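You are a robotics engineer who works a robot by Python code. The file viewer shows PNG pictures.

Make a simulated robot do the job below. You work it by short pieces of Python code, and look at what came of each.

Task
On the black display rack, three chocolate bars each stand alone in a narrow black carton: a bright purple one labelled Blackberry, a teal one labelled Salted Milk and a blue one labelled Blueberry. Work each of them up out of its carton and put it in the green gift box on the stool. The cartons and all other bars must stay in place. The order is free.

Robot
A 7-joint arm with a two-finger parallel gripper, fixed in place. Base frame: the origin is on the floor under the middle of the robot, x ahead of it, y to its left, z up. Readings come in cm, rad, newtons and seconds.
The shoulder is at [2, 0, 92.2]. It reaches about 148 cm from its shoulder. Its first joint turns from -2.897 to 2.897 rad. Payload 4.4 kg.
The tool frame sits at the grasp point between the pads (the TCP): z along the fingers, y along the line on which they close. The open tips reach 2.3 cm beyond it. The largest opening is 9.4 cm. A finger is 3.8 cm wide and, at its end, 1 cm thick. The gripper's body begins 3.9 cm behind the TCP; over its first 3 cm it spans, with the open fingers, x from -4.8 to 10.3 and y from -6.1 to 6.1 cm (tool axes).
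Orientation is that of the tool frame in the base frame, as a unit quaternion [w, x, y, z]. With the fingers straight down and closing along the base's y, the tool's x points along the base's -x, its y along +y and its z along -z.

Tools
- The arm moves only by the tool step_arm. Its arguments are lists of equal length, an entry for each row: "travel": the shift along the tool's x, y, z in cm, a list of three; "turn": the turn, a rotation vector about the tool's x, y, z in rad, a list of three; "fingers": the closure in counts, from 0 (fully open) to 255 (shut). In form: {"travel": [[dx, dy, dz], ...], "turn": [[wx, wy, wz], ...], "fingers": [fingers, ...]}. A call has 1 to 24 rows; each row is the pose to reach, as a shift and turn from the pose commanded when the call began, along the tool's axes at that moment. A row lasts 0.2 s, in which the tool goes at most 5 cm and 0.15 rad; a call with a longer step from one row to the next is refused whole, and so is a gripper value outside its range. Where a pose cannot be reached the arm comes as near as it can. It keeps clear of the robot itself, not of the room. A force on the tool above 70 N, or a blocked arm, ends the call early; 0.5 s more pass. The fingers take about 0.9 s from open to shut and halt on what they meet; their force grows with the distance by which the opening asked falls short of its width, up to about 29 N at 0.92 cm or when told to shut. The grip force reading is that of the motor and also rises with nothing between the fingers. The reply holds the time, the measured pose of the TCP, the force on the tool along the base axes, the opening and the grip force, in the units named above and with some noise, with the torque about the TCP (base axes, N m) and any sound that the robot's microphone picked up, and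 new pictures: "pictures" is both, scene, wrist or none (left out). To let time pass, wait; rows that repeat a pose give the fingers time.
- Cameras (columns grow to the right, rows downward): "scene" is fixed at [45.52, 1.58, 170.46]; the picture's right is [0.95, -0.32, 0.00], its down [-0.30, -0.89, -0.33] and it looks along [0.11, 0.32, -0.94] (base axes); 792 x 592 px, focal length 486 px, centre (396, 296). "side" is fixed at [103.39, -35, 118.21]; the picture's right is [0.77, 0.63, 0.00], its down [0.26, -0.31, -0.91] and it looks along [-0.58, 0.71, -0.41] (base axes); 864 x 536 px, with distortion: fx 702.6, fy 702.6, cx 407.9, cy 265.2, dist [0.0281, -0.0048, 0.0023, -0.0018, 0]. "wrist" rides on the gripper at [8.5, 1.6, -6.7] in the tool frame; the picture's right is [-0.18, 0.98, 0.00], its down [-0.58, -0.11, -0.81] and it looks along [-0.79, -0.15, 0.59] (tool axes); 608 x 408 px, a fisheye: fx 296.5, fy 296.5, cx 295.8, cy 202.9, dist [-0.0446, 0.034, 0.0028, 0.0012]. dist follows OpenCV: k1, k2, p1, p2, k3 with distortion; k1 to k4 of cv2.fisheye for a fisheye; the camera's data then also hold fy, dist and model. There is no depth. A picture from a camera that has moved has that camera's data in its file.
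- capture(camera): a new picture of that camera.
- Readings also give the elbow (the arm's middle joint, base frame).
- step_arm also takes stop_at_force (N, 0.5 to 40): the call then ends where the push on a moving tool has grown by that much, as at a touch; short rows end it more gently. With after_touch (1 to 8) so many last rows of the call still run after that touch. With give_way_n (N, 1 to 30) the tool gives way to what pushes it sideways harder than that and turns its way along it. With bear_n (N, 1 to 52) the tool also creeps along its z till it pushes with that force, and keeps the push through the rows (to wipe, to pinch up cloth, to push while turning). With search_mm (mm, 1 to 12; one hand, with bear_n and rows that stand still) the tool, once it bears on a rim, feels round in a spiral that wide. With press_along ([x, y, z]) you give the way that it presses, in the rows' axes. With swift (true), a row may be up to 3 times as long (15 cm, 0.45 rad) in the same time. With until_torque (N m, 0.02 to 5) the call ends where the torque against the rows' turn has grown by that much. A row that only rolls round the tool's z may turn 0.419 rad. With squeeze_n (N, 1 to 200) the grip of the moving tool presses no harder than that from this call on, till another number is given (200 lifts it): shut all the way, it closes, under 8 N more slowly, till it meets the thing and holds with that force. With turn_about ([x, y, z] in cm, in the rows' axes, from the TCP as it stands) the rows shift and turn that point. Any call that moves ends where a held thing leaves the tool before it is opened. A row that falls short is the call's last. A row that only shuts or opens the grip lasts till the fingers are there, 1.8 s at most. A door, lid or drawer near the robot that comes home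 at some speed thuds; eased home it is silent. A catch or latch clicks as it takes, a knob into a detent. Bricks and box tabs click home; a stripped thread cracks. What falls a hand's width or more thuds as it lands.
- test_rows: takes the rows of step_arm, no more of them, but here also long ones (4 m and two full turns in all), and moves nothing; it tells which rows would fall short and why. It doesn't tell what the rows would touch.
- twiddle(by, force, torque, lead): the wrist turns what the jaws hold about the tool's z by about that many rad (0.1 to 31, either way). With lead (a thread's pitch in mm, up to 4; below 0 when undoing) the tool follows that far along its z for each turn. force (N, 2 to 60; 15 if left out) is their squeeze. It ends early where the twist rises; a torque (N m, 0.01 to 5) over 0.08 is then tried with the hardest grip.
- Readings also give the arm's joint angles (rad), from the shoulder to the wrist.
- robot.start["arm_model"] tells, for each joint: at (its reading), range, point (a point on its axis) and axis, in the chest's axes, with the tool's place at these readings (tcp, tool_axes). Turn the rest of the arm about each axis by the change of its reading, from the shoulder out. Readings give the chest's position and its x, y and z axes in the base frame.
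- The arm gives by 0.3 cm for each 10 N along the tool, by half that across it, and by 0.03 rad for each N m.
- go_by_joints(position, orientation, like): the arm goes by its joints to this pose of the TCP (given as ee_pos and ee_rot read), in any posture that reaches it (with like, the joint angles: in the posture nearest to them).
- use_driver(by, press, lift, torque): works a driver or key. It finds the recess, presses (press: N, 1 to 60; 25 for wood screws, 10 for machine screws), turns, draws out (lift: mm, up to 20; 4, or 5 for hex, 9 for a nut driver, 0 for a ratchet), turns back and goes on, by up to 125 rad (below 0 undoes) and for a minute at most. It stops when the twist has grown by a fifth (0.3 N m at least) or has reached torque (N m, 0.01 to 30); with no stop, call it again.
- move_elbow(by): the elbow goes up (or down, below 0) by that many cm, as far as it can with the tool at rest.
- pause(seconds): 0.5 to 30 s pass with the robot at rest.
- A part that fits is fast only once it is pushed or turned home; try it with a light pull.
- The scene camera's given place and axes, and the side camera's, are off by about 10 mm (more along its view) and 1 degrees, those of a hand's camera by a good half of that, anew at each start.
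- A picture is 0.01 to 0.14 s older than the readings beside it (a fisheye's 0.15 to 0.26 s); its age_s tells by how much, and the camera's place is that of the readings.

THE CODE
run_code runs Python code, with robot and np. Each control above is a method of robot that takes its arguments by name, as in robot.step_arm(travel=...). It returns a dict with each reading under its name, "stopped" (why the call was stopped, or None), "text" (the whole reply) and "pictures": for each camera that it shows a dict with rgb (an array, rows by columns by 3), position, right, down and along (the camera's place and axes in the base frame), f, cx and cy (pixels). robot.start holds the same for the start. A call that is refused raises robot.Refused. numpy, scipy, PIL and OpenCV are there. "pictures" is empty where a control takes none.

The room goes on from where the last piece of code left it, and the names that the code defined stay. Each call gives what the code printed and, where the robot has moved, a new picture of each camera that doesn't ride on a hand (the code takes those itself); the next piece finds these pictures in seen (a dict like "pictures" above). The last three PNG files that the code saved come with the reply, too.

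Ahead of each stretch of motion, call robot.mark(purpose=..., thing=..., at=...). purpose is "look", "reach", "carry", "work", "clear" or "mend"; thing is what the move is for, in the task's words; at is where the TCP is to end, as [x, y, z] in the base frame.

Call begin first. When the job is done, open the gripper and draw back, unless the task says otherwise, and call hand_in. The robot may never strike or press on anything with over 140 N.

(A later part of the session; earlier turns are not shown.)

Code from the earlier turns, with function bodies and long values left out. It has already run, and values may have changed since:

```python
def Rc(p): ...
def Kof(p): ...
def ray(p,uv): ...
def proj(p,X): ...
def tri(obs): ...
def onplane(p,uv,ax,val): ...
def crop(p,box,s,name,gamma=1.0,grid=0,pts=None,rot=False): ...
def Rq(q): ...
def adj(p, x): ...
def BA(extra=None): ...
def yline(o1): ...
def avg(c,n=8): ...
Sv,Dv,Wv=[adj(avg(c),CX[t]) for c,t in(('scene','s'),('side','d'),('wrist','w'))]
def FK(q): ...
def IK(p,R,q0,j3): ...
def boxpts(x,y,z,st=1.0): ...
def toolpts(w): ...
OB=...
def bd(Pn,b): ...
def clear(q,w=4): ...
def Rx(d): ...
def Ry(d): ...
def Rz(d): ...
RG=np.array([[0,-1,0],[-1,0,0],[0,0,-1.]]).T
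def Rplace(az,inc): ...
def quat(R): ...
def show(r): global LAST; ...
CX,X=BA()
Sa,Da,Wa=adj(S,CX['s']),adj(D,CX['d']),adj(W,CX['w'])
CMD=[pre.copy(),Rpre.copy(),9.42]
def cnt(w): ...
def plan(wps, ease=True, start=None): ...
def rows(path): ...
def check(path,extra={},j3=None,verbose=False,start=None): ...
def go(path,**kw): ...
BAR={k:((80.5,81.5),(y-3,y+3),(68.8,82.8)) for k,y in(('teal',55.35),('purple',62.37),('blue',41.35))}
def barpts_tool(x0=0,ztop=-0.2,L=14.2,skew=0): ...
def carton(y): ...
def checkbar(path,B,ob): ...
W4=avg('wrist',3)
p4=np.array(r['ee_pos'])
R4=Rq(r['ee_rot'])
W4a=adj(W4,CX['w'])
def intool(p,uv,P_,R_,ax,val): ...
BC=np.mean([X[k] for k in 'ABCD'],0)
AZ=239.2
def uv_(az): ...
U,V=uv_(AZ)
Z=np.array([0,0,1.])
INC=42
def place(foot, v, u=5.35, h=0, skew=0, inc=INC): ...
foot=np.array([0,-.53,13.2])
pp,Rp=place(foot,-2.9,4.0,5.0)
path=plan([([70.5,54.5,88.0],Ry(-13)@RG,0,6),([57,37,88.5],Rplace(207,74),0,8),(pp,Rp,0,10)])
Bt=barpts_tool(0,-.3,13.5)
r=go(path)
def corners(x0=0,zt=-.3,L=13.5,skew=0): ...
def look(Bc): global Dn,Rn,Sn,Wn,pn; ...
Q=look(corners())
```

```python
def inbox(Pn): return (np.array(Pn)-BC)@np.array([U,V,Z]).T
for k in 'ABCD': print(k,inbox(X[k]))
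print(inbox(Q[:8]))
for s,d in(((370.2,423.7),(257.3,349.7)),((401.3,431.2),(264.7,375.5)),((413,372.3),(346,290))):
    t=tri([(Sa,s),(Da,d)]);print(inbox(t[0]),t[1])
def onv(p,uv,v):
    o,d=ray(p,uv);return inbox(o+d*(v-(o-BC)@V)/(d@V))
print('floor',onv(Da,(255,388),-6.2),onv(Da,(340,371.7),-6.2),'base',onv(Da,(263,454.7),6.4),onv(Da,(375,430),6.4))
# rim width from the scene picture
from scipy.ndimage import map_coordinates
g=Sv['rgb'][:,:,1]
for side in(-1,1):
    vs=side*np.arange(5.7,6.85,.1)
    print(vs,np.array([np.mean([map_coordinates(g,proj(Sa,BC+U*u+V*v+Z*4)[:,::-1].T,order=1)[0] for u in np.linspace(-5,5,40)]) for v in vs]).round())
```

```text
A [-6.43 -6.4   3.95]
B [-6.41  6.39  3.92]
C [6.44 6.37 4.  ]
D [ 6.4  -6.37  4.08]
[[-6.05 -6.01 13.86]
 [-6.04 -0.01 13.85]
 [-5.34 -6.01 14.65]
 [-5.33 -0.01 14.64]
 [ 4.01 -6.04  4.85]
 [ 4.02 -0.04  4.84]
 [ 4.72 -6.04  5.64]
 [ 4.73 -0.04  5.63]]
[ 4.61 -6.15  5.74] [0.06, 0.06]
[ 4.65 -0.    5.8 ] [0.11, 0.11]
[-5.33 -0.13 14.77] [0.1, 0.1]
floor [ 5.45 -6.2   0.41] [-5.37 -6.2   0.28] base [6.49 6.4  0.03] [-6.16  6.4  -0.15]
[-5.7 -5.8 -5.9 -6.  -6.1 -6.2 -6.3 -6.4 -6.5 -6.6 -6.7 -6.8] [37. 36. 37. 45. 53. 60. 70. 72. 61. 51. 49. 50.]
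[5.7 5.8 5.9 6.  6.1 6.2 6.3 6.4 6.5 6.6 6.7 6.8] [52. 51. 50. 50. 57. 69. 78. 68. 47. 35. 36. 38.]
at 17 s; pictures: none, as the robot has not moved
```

```python
path=plan([(*place(foot,-2.7,4.4,3.4),0,3),(*place(foot,-2.95,5.35,0.25),0,7)])
r=go(path,stop_at_force=3)
Q=look(corners());print(inbox(Q[:8]))
```

```text
{'stopped': "stopped in row 10: the force on the tool changed by as much as was asked; the commanded pose now lies on the row's line, as far along as the tool got", 'time_s': 20.7, 'ee_pos': [48.82, 16.4, 78.1], 'ee_rot': [0.393, 0.88, -0.244, -0.11], 'force': [-0.2, -0.3, 0.8], 'wrist_torque': [-0.02, 0.08, -0.01], 'grip_width': 1.04, 'finger_force': 13.7, 'joint angles': [-0.476, -0.405, 1.445, 1.442, -0.405, 1.433, -1.904], 'elbow': [18.43, 8.49, 136.22]}
time_s: 20.7
ee_pos: [48.82, 16.4, 78.1]
ee_rot: [0.393, 0.88, -0.244, -0.11]
force: [-0.2, -0.3, 0.8]
wrist_torque: [-0.02, 0.08, -0.01]
grip_width: 1.04
finger_force: 13.7
joint angles: [-0.476, -0.405, 1.445, 1.442, -0.405, 1.433, -1.904]
elbow: [18.43, 8.49, 136.22]
joints allow a turn about the tool's z of: [4.887, -1.047]
chest position: [0.02, 0.01, 92.28]
chest axes: [[1.0, 0.0, 0.0], [0.0, 1.0, 0.0], [0.0, 0.0, 1.0]]
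stopped in row 10: the force on the tool changed by as much as was asked; the commanded pose now lies on the row's line, as far along as the tool got
err [0. 0. 0.] [0. 0. 0.]
[[-4.72 -5.95  9.41]
 [-4.69  0.05  9.4 ]
 [-4.01 -5.95 10.2 ]
 [-3.98  0.05 10.19]
 [ 5.34 -6.01  0.41]
 [ 5.37 -0.01  0.39]
 [ 6.05 -6.01  1.2 ]
 [ 6.07 -0.01  1.18]]
at 21 s; pictures: scene, side, a.png, b.png, c.png
```

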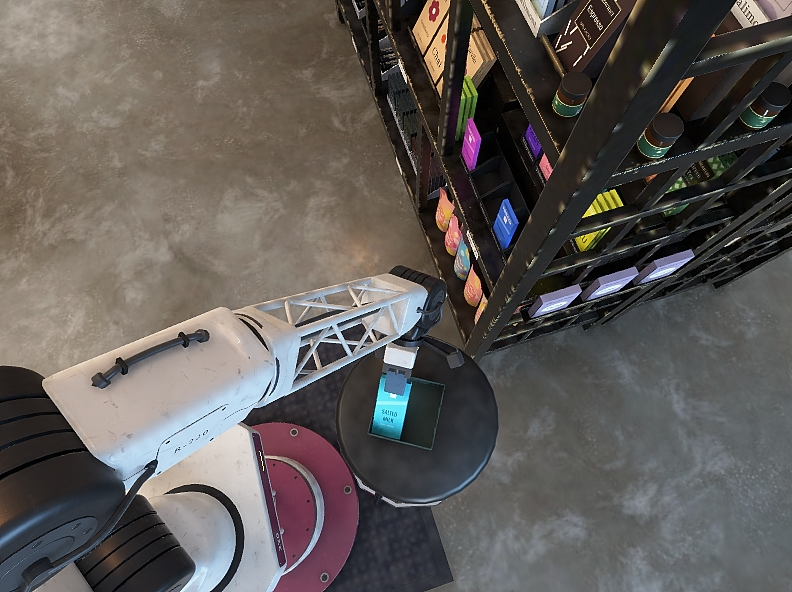

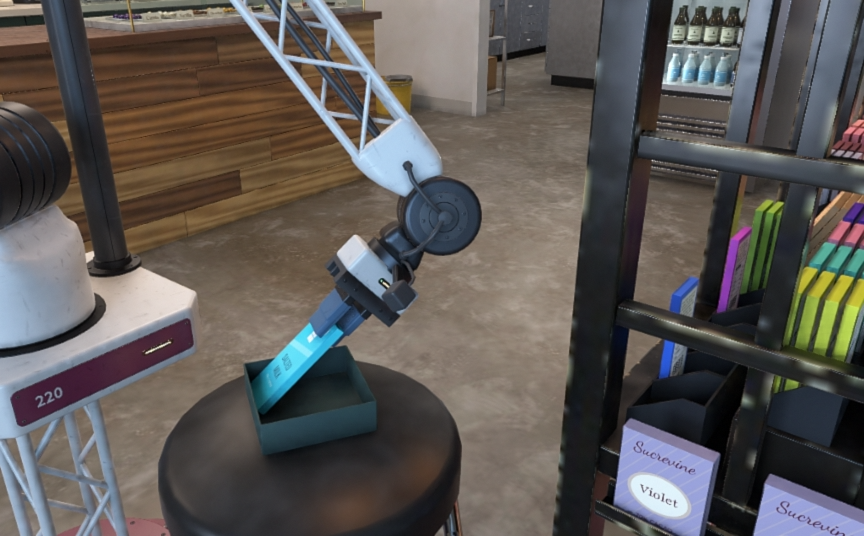

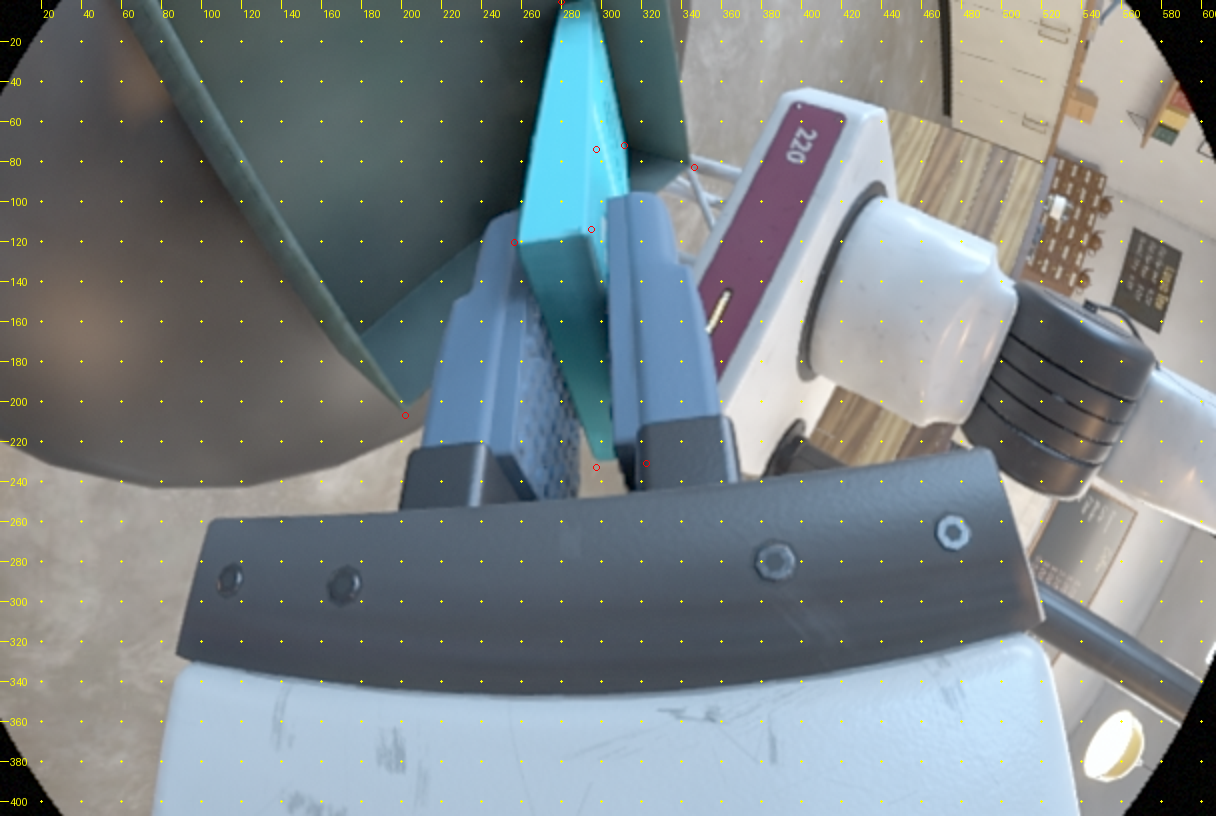

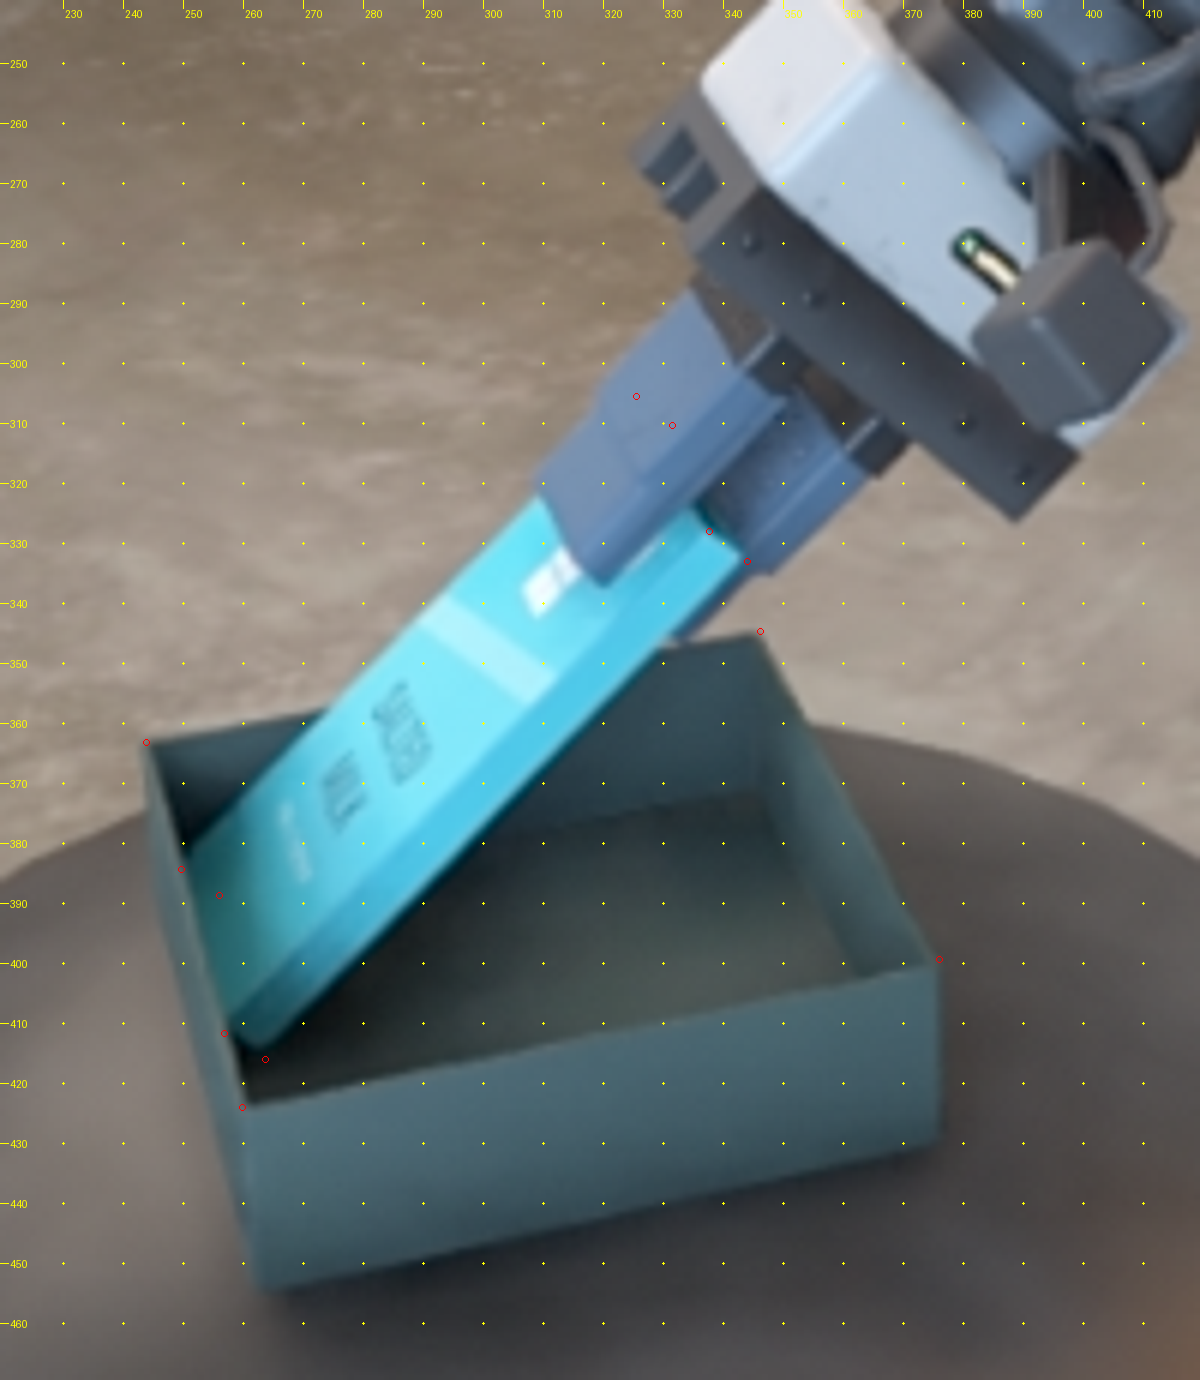

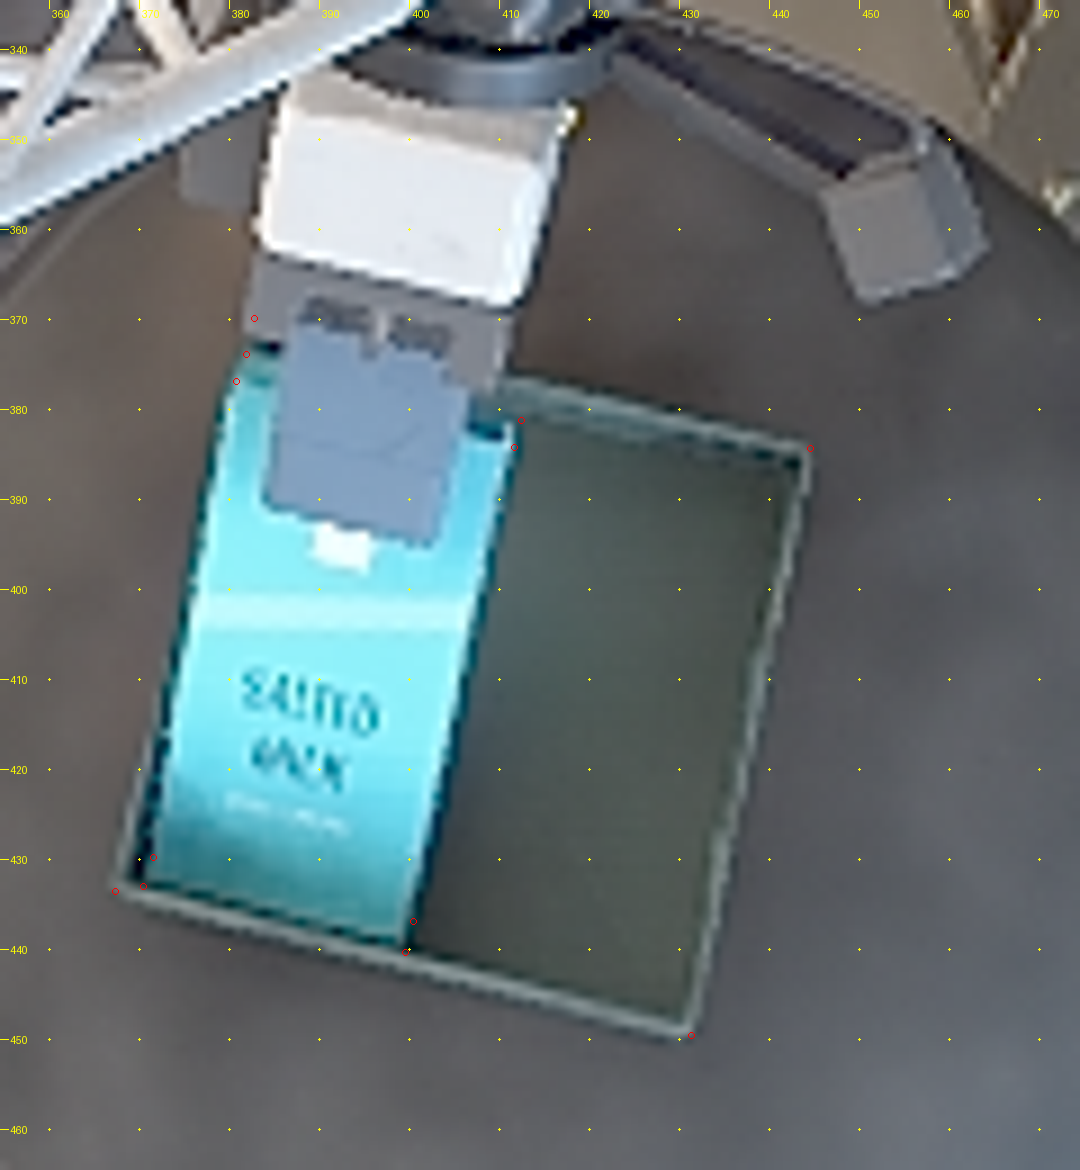

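```python
def release(drop=3.9,back=.9,dv=0):
    p,R,_=CMD
    Rb=Rplace(AZ,INC)
    first=(p,R,2.4)
    return [first]+plan([(p+Rb@[dv,-drop*.3,-.15*back],R,3.8,3),(p+Rb@[dv,-drop*.55,-.8*back],R,4.8,2),(p+Rb@[dv,-drop,-back],R,5.2,4),(p+Rb@[dv,-drop-.3,-back-2],R,5.2,3)],start=first)
path=release(dv=-.05)
robot.mark(purpose='clear',thing='teal Salted Milk bar, laid in the gift box',at=path[-1][0].round(1).tolist())
check(path)
r=go(path)
Q=look(corners()[:0])
```

```text
13 rows; step 0.9 0 {'upper': 23.4, 'post': 34.0, 'corner': 10.8, 'side': 11.8, 'shelf': 19.3, 'green': 38.6, 'back': 26.6, 'stool': 3.3, '-ik': -0.0}
{'stopped': None, 'time_s': 24.0, 'ee_pos': [51.32, 20.76, 77.04], 'ee_rot': [0.393, 0.88, -0.245, -0.107], 'force': [0.3, -0.3, 0.5], 'wrist_torque': [-0.05, 0.01, 0.0], 'grip_width': 5.07, 'finger_force': 0.0, 'joint angles': [-0.52, -0.311, 1.428, 1.36, -0.379, 1.445, -1.874], 'elbow': [21.42, 11.22, 134.95]}
err [0.   0.07 0.12] [-0.1  -0.35  0.03]
at 24 s; pictures: scene, side, a.png, b.png, c.png
```

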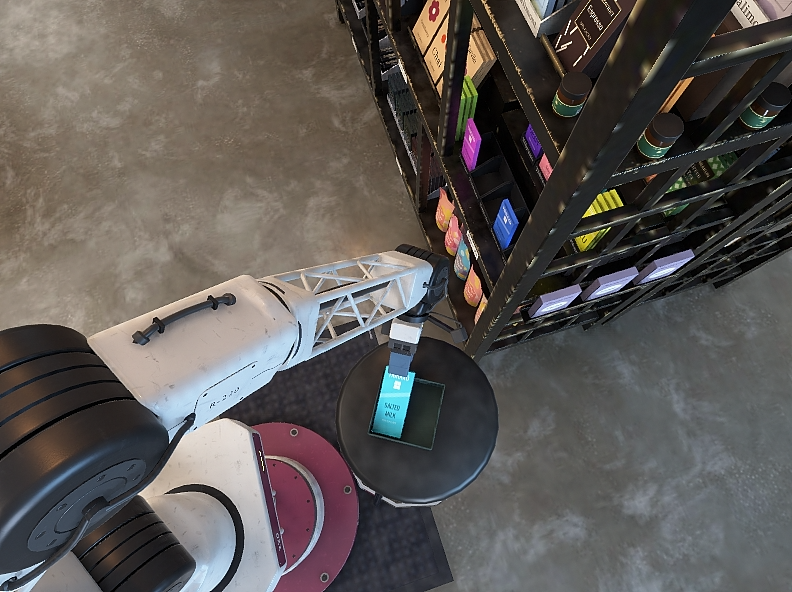

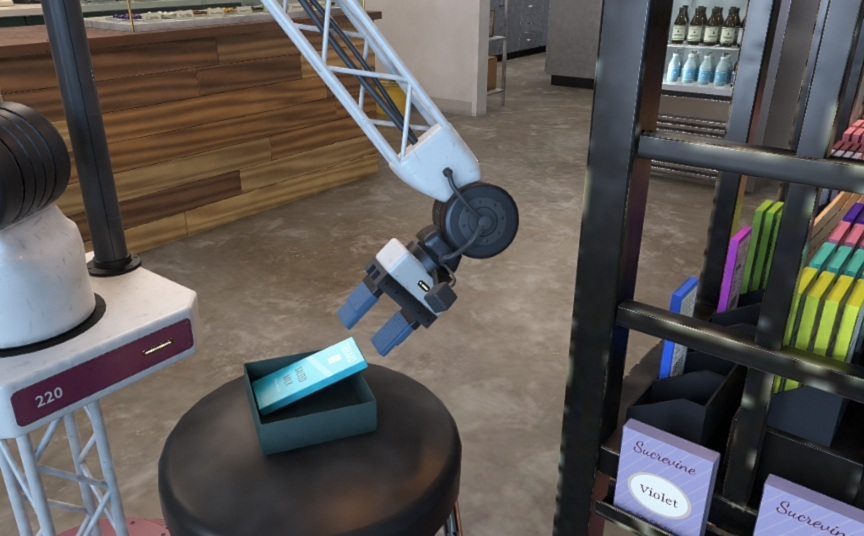

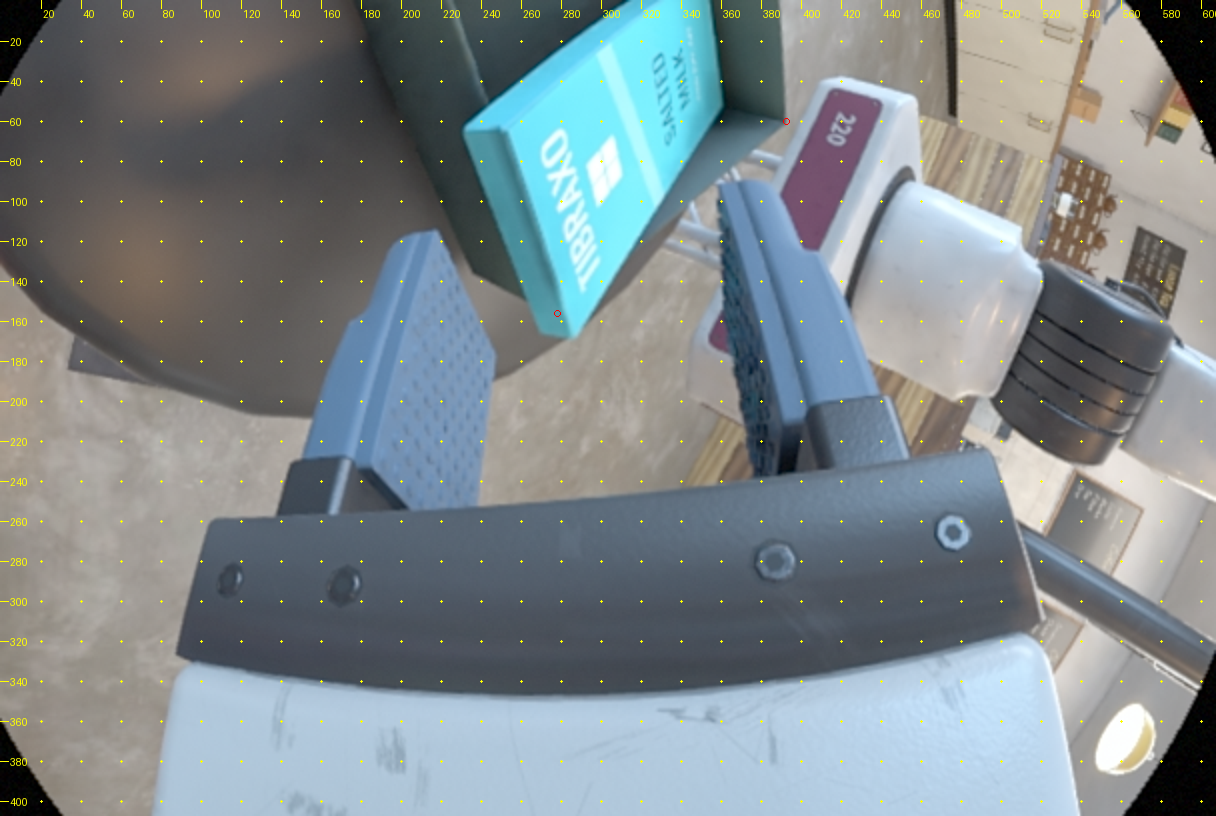

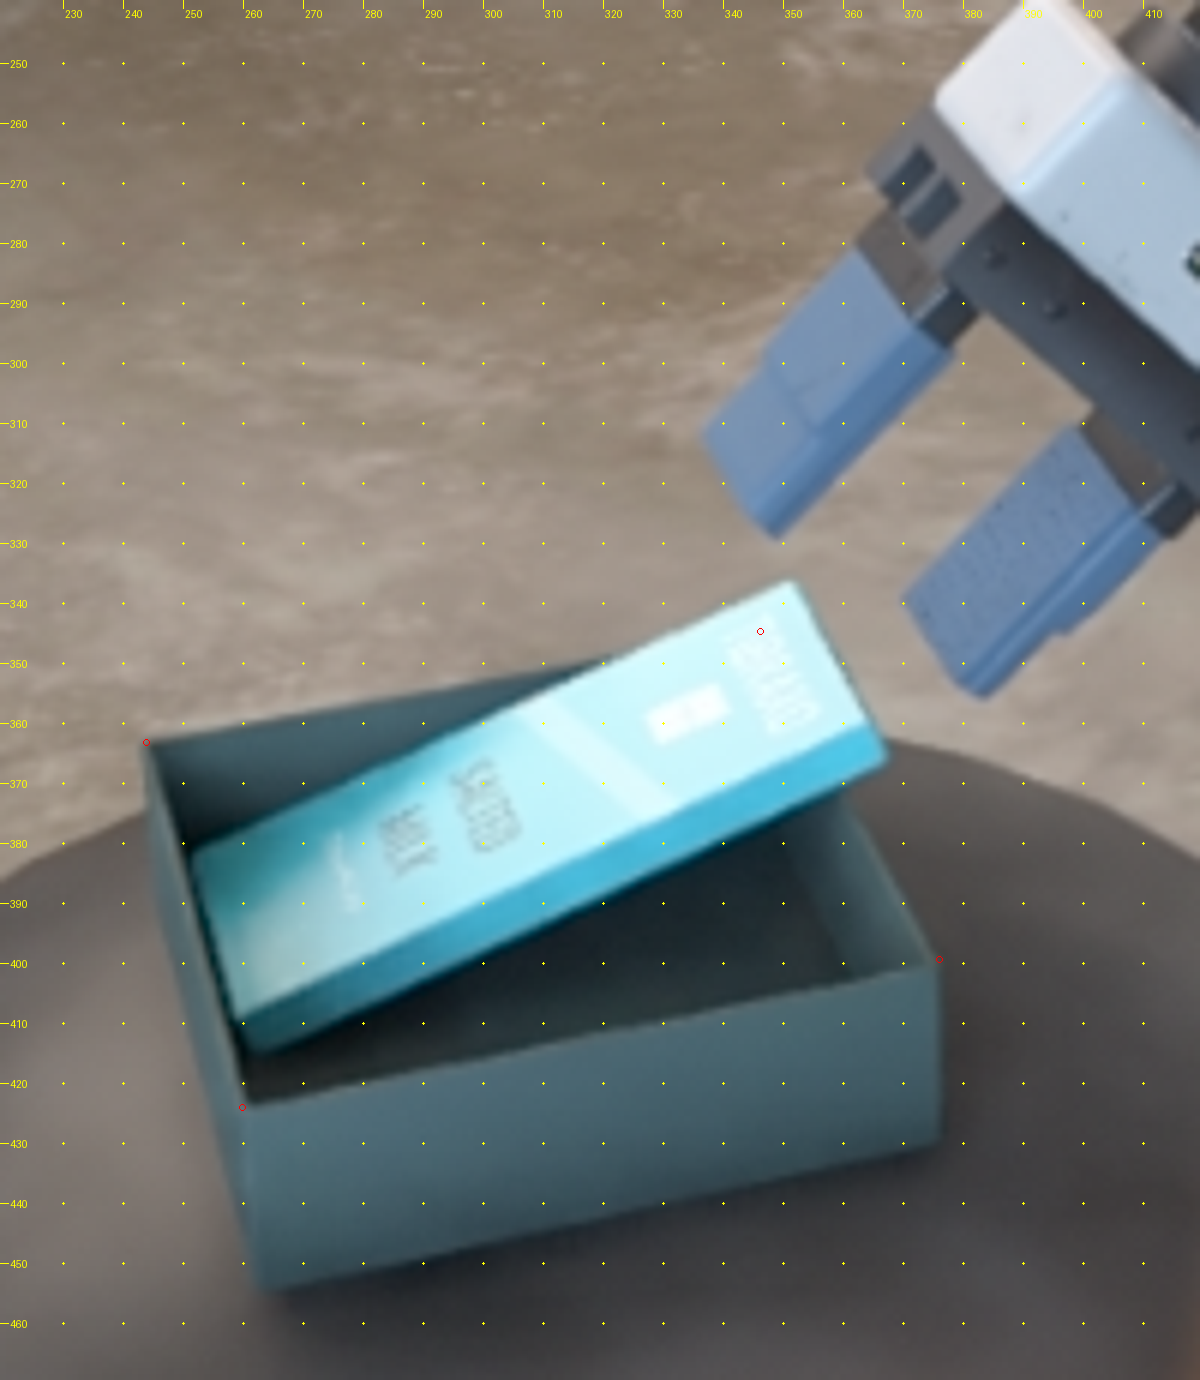

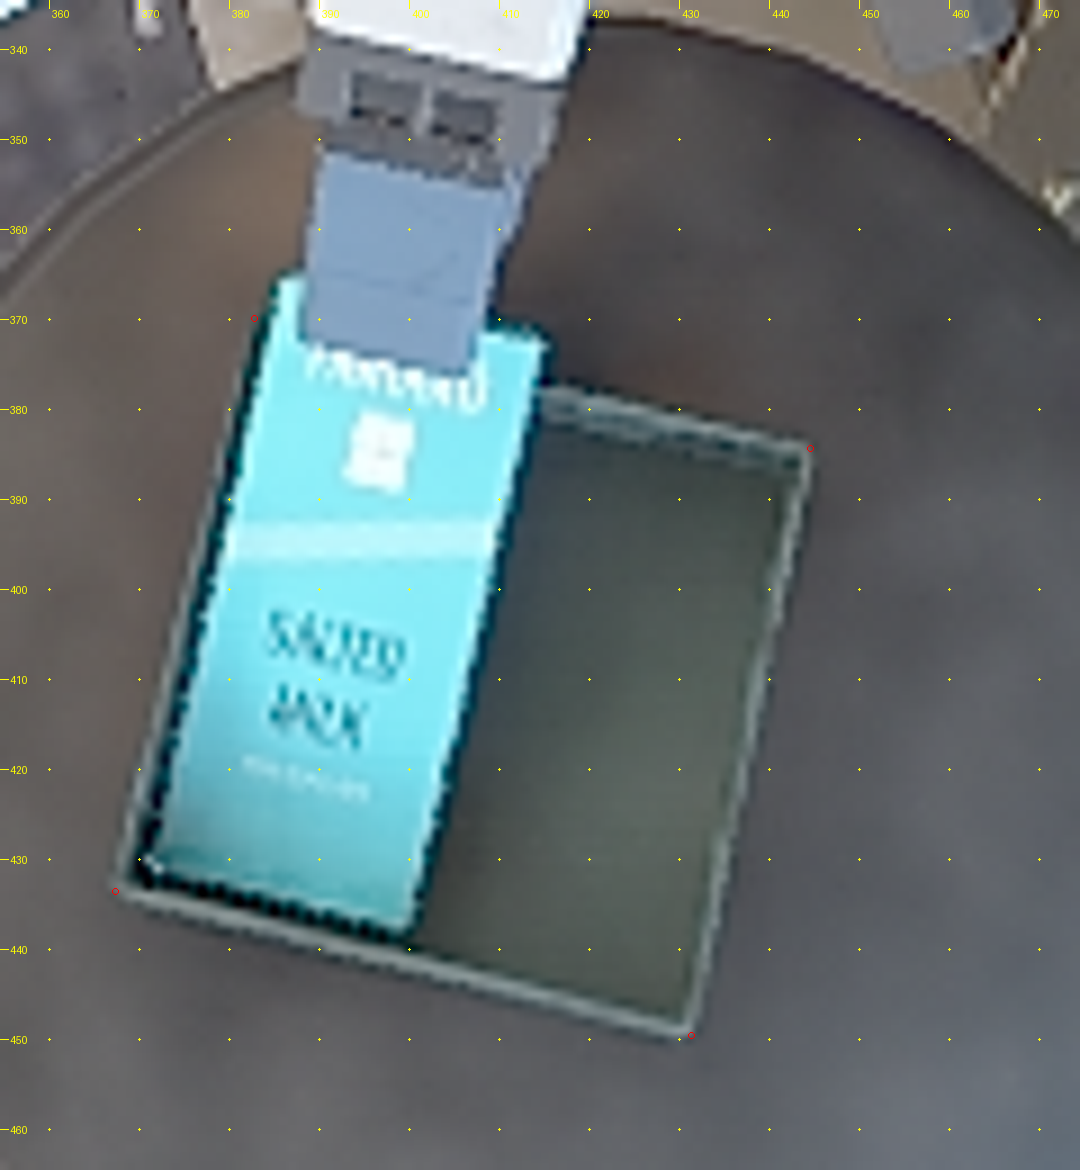

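```python
for s,d in(((385.5,365),(351,335.7)),((415.5,372.3),(364,359.5)),((400,438.3),(258.5,409))):
    t=tri([(Sa,s),(Da,d)]);print(inbox(t[0]),t[1])
Rb=Rx(-8)@RG;gb=np.array([80.95,42.1,82.75])
BOX={'box':((40.5,58),(2.5,20.2),(68,72.5))}
p_=CMD[0]
path1=plan([(p_+[2.5,4.5,3.5],Rplace(232,50),5.2,4),([64,40,85.5],Rplace(198,85),5.2,7),([75,43.3,86.0],Ry(-20)@Rb,5.2,7)])
check(path1,{'blue':BAR['blue']})
path2=plan([([80.1,42.7,85.4],Ry(-18)@Rb,5.2,5),(gb,Rb,3.0,6)],start=path1[-1])
check(path2,{'blue':BAR['blue']},j3=1.3,start=path1[-1],verbose=True)
print(robot.test_rows(**rows(path1))['text'])
```

```text
[-7.14 -6.01  5.36] [0.13, 0.13]
[-7.04  0.18  5.44] [0.14, 0.14]
[ 5.78 -0.01  1.52] [0.08, 0.08]
18 rows; step 3.18 0.147 {'upper': 7.1, 'post': 16.7, 'corner': 3.2, 'side': 4.8, 'shelf': 14.0, 'green': 22.1, 'back': 11.7, 'stool': 4.8, 'blue': 2.45, '-ik': -0.0}
[75.49 43.26 85.97] 5.2 [-0.6  -0.14  1.3   1.04 -0.44  0.79 -0.66] {'upper': 6.8, 'post': 16.6, 'corner': 2.9, 'side': 4.5, 'shelf': 13.9, 'green': 22.0, 'back': 11.3, 'stool': 19.5, 'blue': 2.19, '-ik': -0.0}
[76.67 43.14 85.88] 5.2 [-0.59 -0.13  1.3   1.01 -0.43  0.79 -0.68] {'upper': 6.3, 'post': 16.1, 'corner': 2.3, 'side': 3.9, 'shelf': 13.6, 'green': 21.9, 'back': 10.1, 'stool': 19.7, 'blue': 1.68, '-ik': -0.0}
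[78.12 42.99 85.74] 5.2 [-0.57 -0.11  1.3   0.98 -0.42  0.8  -0.7 ] {'upper': 5.7, 'post': 15.7, 'corner': 2.2, 'side': 3.6, 'shelf': 13.4, 'green': 21.8, 'back': 8.6, 'stool': 20.0, 'blue': 1.41, '-ik': -0.0}
[79.41 42.83 85.58] 5.2 [-0.56 -0.09  1.3   0.95 -0.41  0.81 -0.73] {'upper': 4.9, 'post': 15.5, 'corner': 2.0, 'side': 3.4, 'shelf': 13.2, 'green': 21.8, 'back': 7.4, 'stool': 20.3, 'blue': 1.69, '-ik': -0.0}
[80.1 42.7 85.4] 5.2 [-0.56 -0.07  1.3   0.93 -0.39  0.82 -0.75] {'upper': 4.5, 'post': 15.5, 'corner': 1.9, 'side': 3.3, 'shelf': 13.1, 'green': 21.9, 'back': 6.7, 'stool': 20.4, 'blue': 2.09, '-ik': -0.0}
[80.34 42.58 85.07] 5.0 [-0.55 -0.06  1.3   0.92 -0.36  0.85 -0.78] {'upper': 4.2, 'post': 15.6, 'corner': 1.8, 'side': 3.2, 'shelf': 12.9, 'green': 21.9, 'back': 6.6, 'stool': 20.3, 'blue': 1.87, '-ik': -0.0}
[80.55 42.45 84.55] 4.6 [-0.54 -0.04  1.3   0.89 -0.3   0.89 -0.84] {'upper': 3.8, 'post': 15.7, 'corner': 1.6, 'side': 3.0, 'shelf': 12.5, 'green': 22.0, 'back': 6.3, 'stool': 20.1, 'blue': 1.65, '-ik': -0.0}
[80.72 42.32 83.94] 4.1 [-0.53 -0.02  1.3   0.86 -0.24  0.96 -0.89] {'upper': 3.4, 'post': 15.9, 'corner': 1.5, 'side': 2.9, 'shelf': 12.2, 'green': 22.0, 'back': 5.9, 'stool': 19.9, 'blue': 1.44, '-ik': -0.0}
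[80.84 42.21 83.35] 3.6 [-0.52  0.01  1.3   0.83 -0.19  1.02 -0.94] {'upper': 3.1, 'post': 16.0, 'corner': 1.4, 'side': 2.8, 'shelf': 11.8, 'green': 22.0, 'back': 5.4, 'stool': 19.8, 'blue': 1.17, '-ik': -0.0}
[80.92 42.13 82.92] 3.2 [-0.52  0.03  1.3   0.8  -0.15  1.07 -0.98] {'upper': 3.0, 'post': 16.3, 'corner': 1.3, 'side': 2.7, 'shelf': 11.5, 'green': 22.1, 'back': 5.2, 'stool': 19.6, 'blue': 1.01, '-ik': -0.0}
[80.95 42.1  82.75] 3.0 [-0.51  0.03  1.3   0.8  -0.14  1.08 -0.99] {'upper': 2.9, 'post': 16.4, 'corner': 1.3, 'side': 2.7, 'shelf': 11.4, 'green': 22.1, 'back': 5.0, 'stool': 19.6, 'blue': 0.95, '-ik': -0.0}
11 rows; step 1.46 0.074 {'upper': 2.9, 'post': 15.5, 'corner': 1.3, 'side': 2.7, 'shelf': 11.4, 'green': 21.8, 'back': 5.0, 'stool': 19.5, 'blue': 0.95, '-ik': -0.0}
every row is in reach
at 24 s; pictures: scene, side
```

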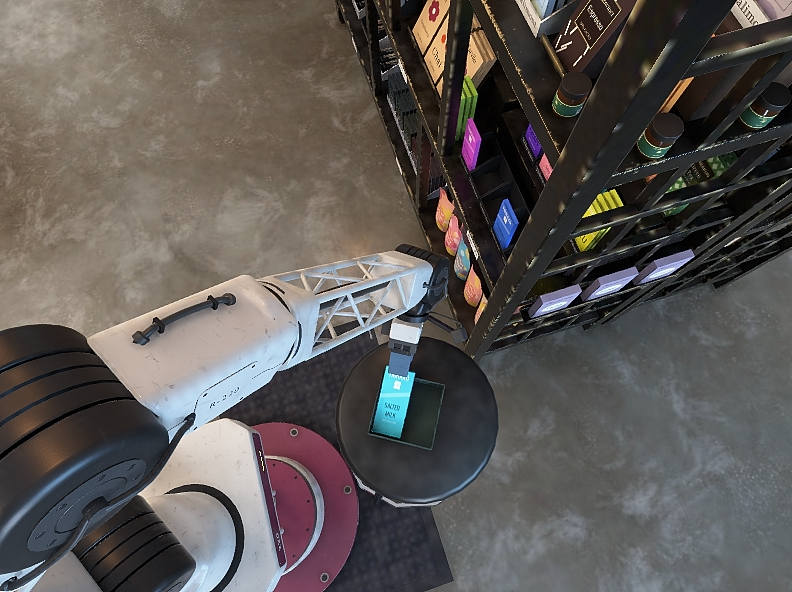

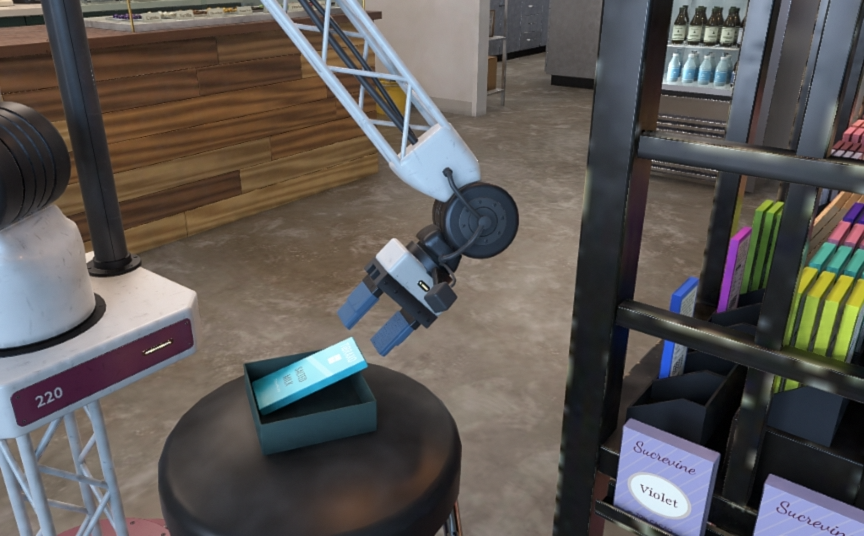

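```python
path1=plan([(p_+[2.5,4.5,3.5],Rplace(232,50),5.2,4),([63.5,40.5,85.5],Rplace(198,85),5.2,8),([74.5,43.6,86.0],Ry(-20)@Rb,5.2,8)])
robot.mark(purpose='reach',thing='blue Blueberry bar',at=gb.tolist())
check(path1,{'blue':BAR['blue']})
r=go(path1)
def barw(y,x=80.9): return np.array([[x+a,y+b,z] for z in(82.8,69.3) for a in(.53,-.53) for b in(3,-3)])
Wn=avg('wrist',3);Sn=avg('scene',3)
crop(Wn,(0,0,608,408),2,'a.png',0.7,20,proj(adj(Wn,CX['w']),np.r_[barw(41.35),barw(62.37)]))
crop(Sn,(420,140,580,300),6,'b.png',0.5,10)
```

```text
20 rows; step 2.8 0.126 {'upper': 7.3, 'post': 16.7, 'corner': 3.8, 'side': 5.3, 'shelf': 14.2, 'green': 21.9, 'back': 12.2, 'stool': 4.8, 'blue': 2.77, '-ik': -0.0}
{'stopped': None, 'time_s': 28.5, 'ee_pos': [74.32, 43.67, 86.18], 'ee_rot': [0.075, -0.687, 0.702, -0.172], 'force': [0.4, 0.3, -0.4], 'wrist_torque': [-0.01, -0.01, 0.03], 'grip_width': 5.07, 'finger_force': 0.0, 'joint angles': [-0.607, -0.23, 1.447, 0.929, -0.433, 0.831, -0.675], 'elbow': [23.09, 14.66, 132.57]}
err [-0.18  0.07  0.18] [-0.02 -0.15  0.18]
at 28 s; pictures: scene, side, a.png, b.png
```

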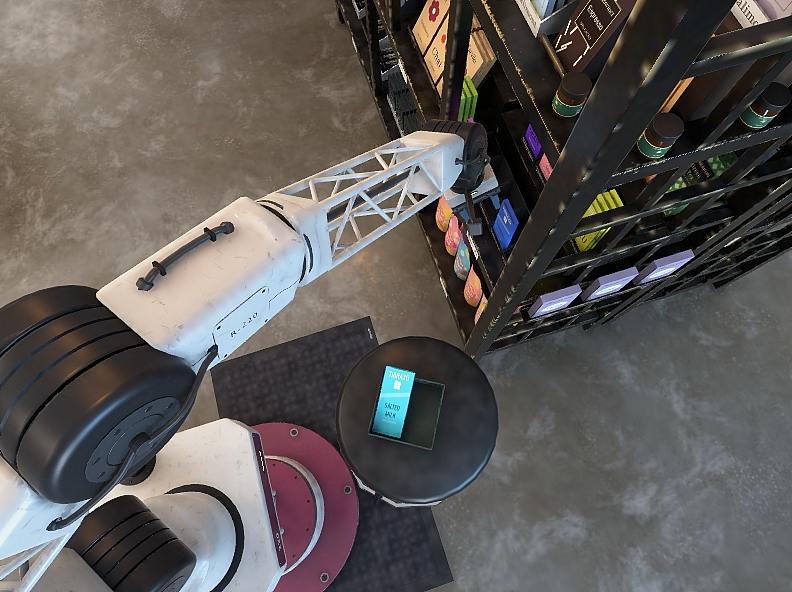

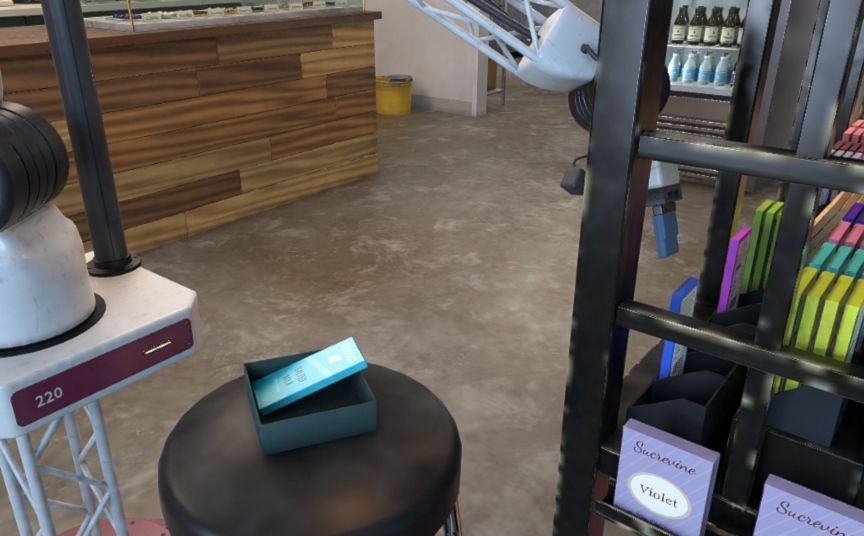

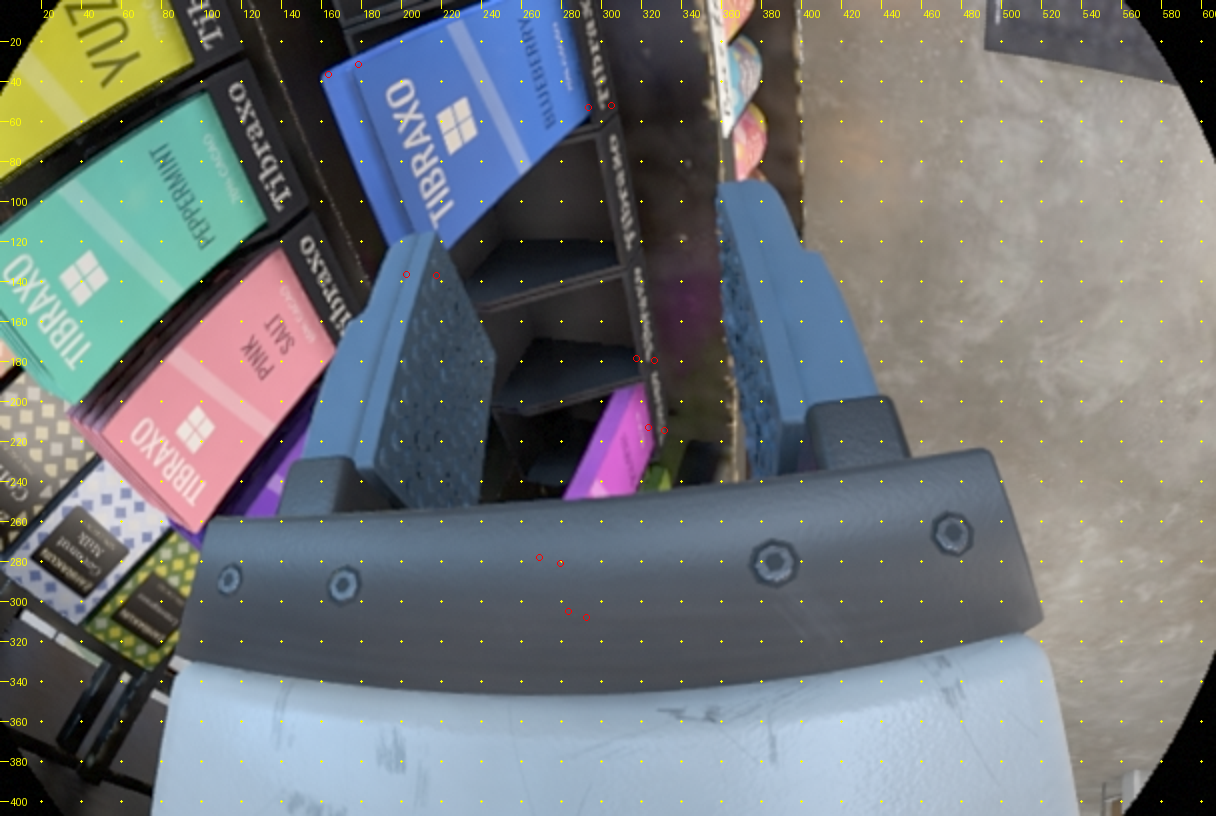

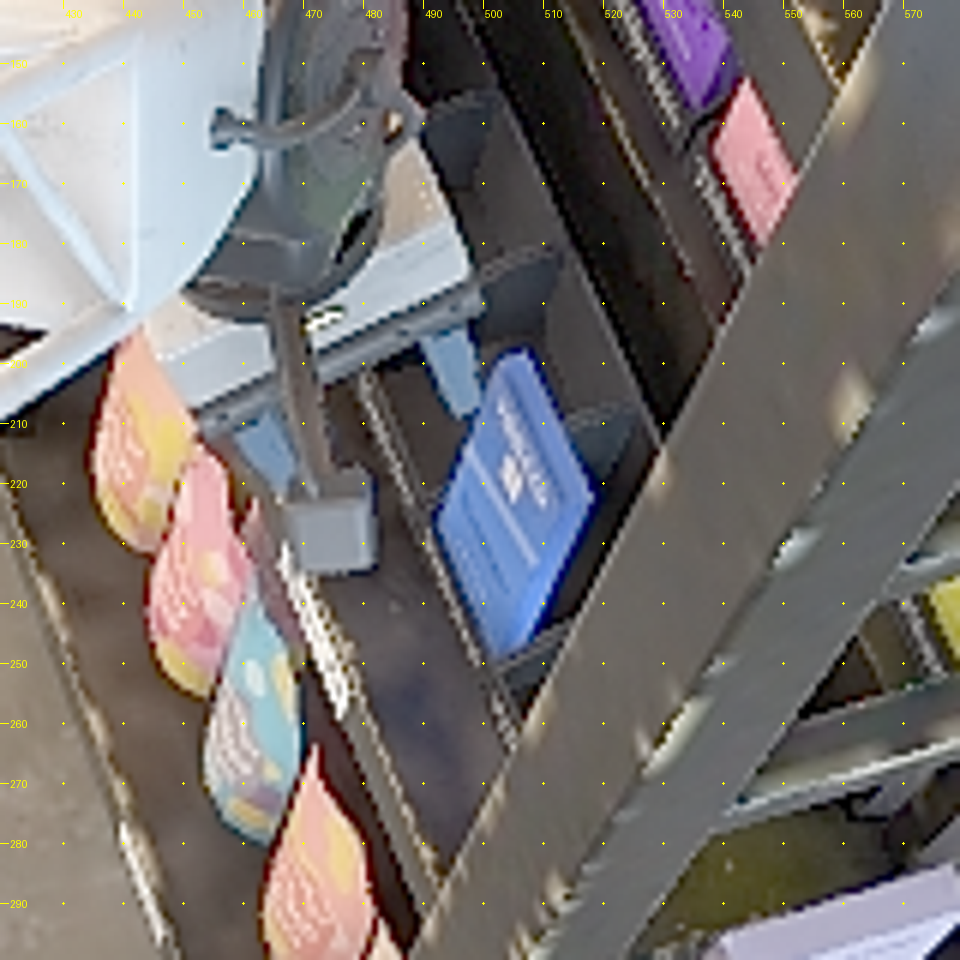

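```python
gb=np.array([81.05,42.1,82.8])
path2=plan([([80.1,42.8,85.4],Ry(-18)@Rb,5.2,5),(gb,Rb,3.0,6)])
check(path2,{'blue':BAR['blue']},j3=1.25)
r=go(path2,stop_at_force=10)
print(clear(np.array(r['joint angles']),3))
Wn=avg('wrist',3)
crop(Wn,(0,0,608,408),2,'a.png',0.7,20,proj(adj(Wn,CX['w']),barw(41.35,81.05)))
```

```text
11 rows; step 1.61 0.074 {'upper': 2.6, 'post': 15.4, 'corner': 1.3, 'side': 2.7, 'shelf': 11.5, 'green': 21.6, 'back': 4.9, 'stool': 19.6, 'blue': 0.95, '-ik': -0.0}
{'stopped': None, 'time_s': 32.6, 'ee_pos': [81.02, 42.3, 82.97], 'ee_rot': [0.049, 0.708, -0.703, 0.052], 'force': [0.3, -0.7, -0.3], 'wrist_torque': [-0.01, -0.02, -0.01], 'grip_width': 3.06, 'finger_force': 0.2, 'joint angles': [-0.515, 0.042, 1.278, 0.815, -0.141, 1.079, -0.988], 'elbow': [32.63, 17.41, 129.88]}
err [-0.03  0.2   0.17] [-0.19 -0.21  0.42]
{'upper': 2.7, 'post': 16.3, 'corner': 1.3, 'side': 2.7, 'shelf': 11.6, 'green': 22.0, 'back': 5.0, 'stool': 19.7}
at 33 s; pictures: scene, side, a.png
```

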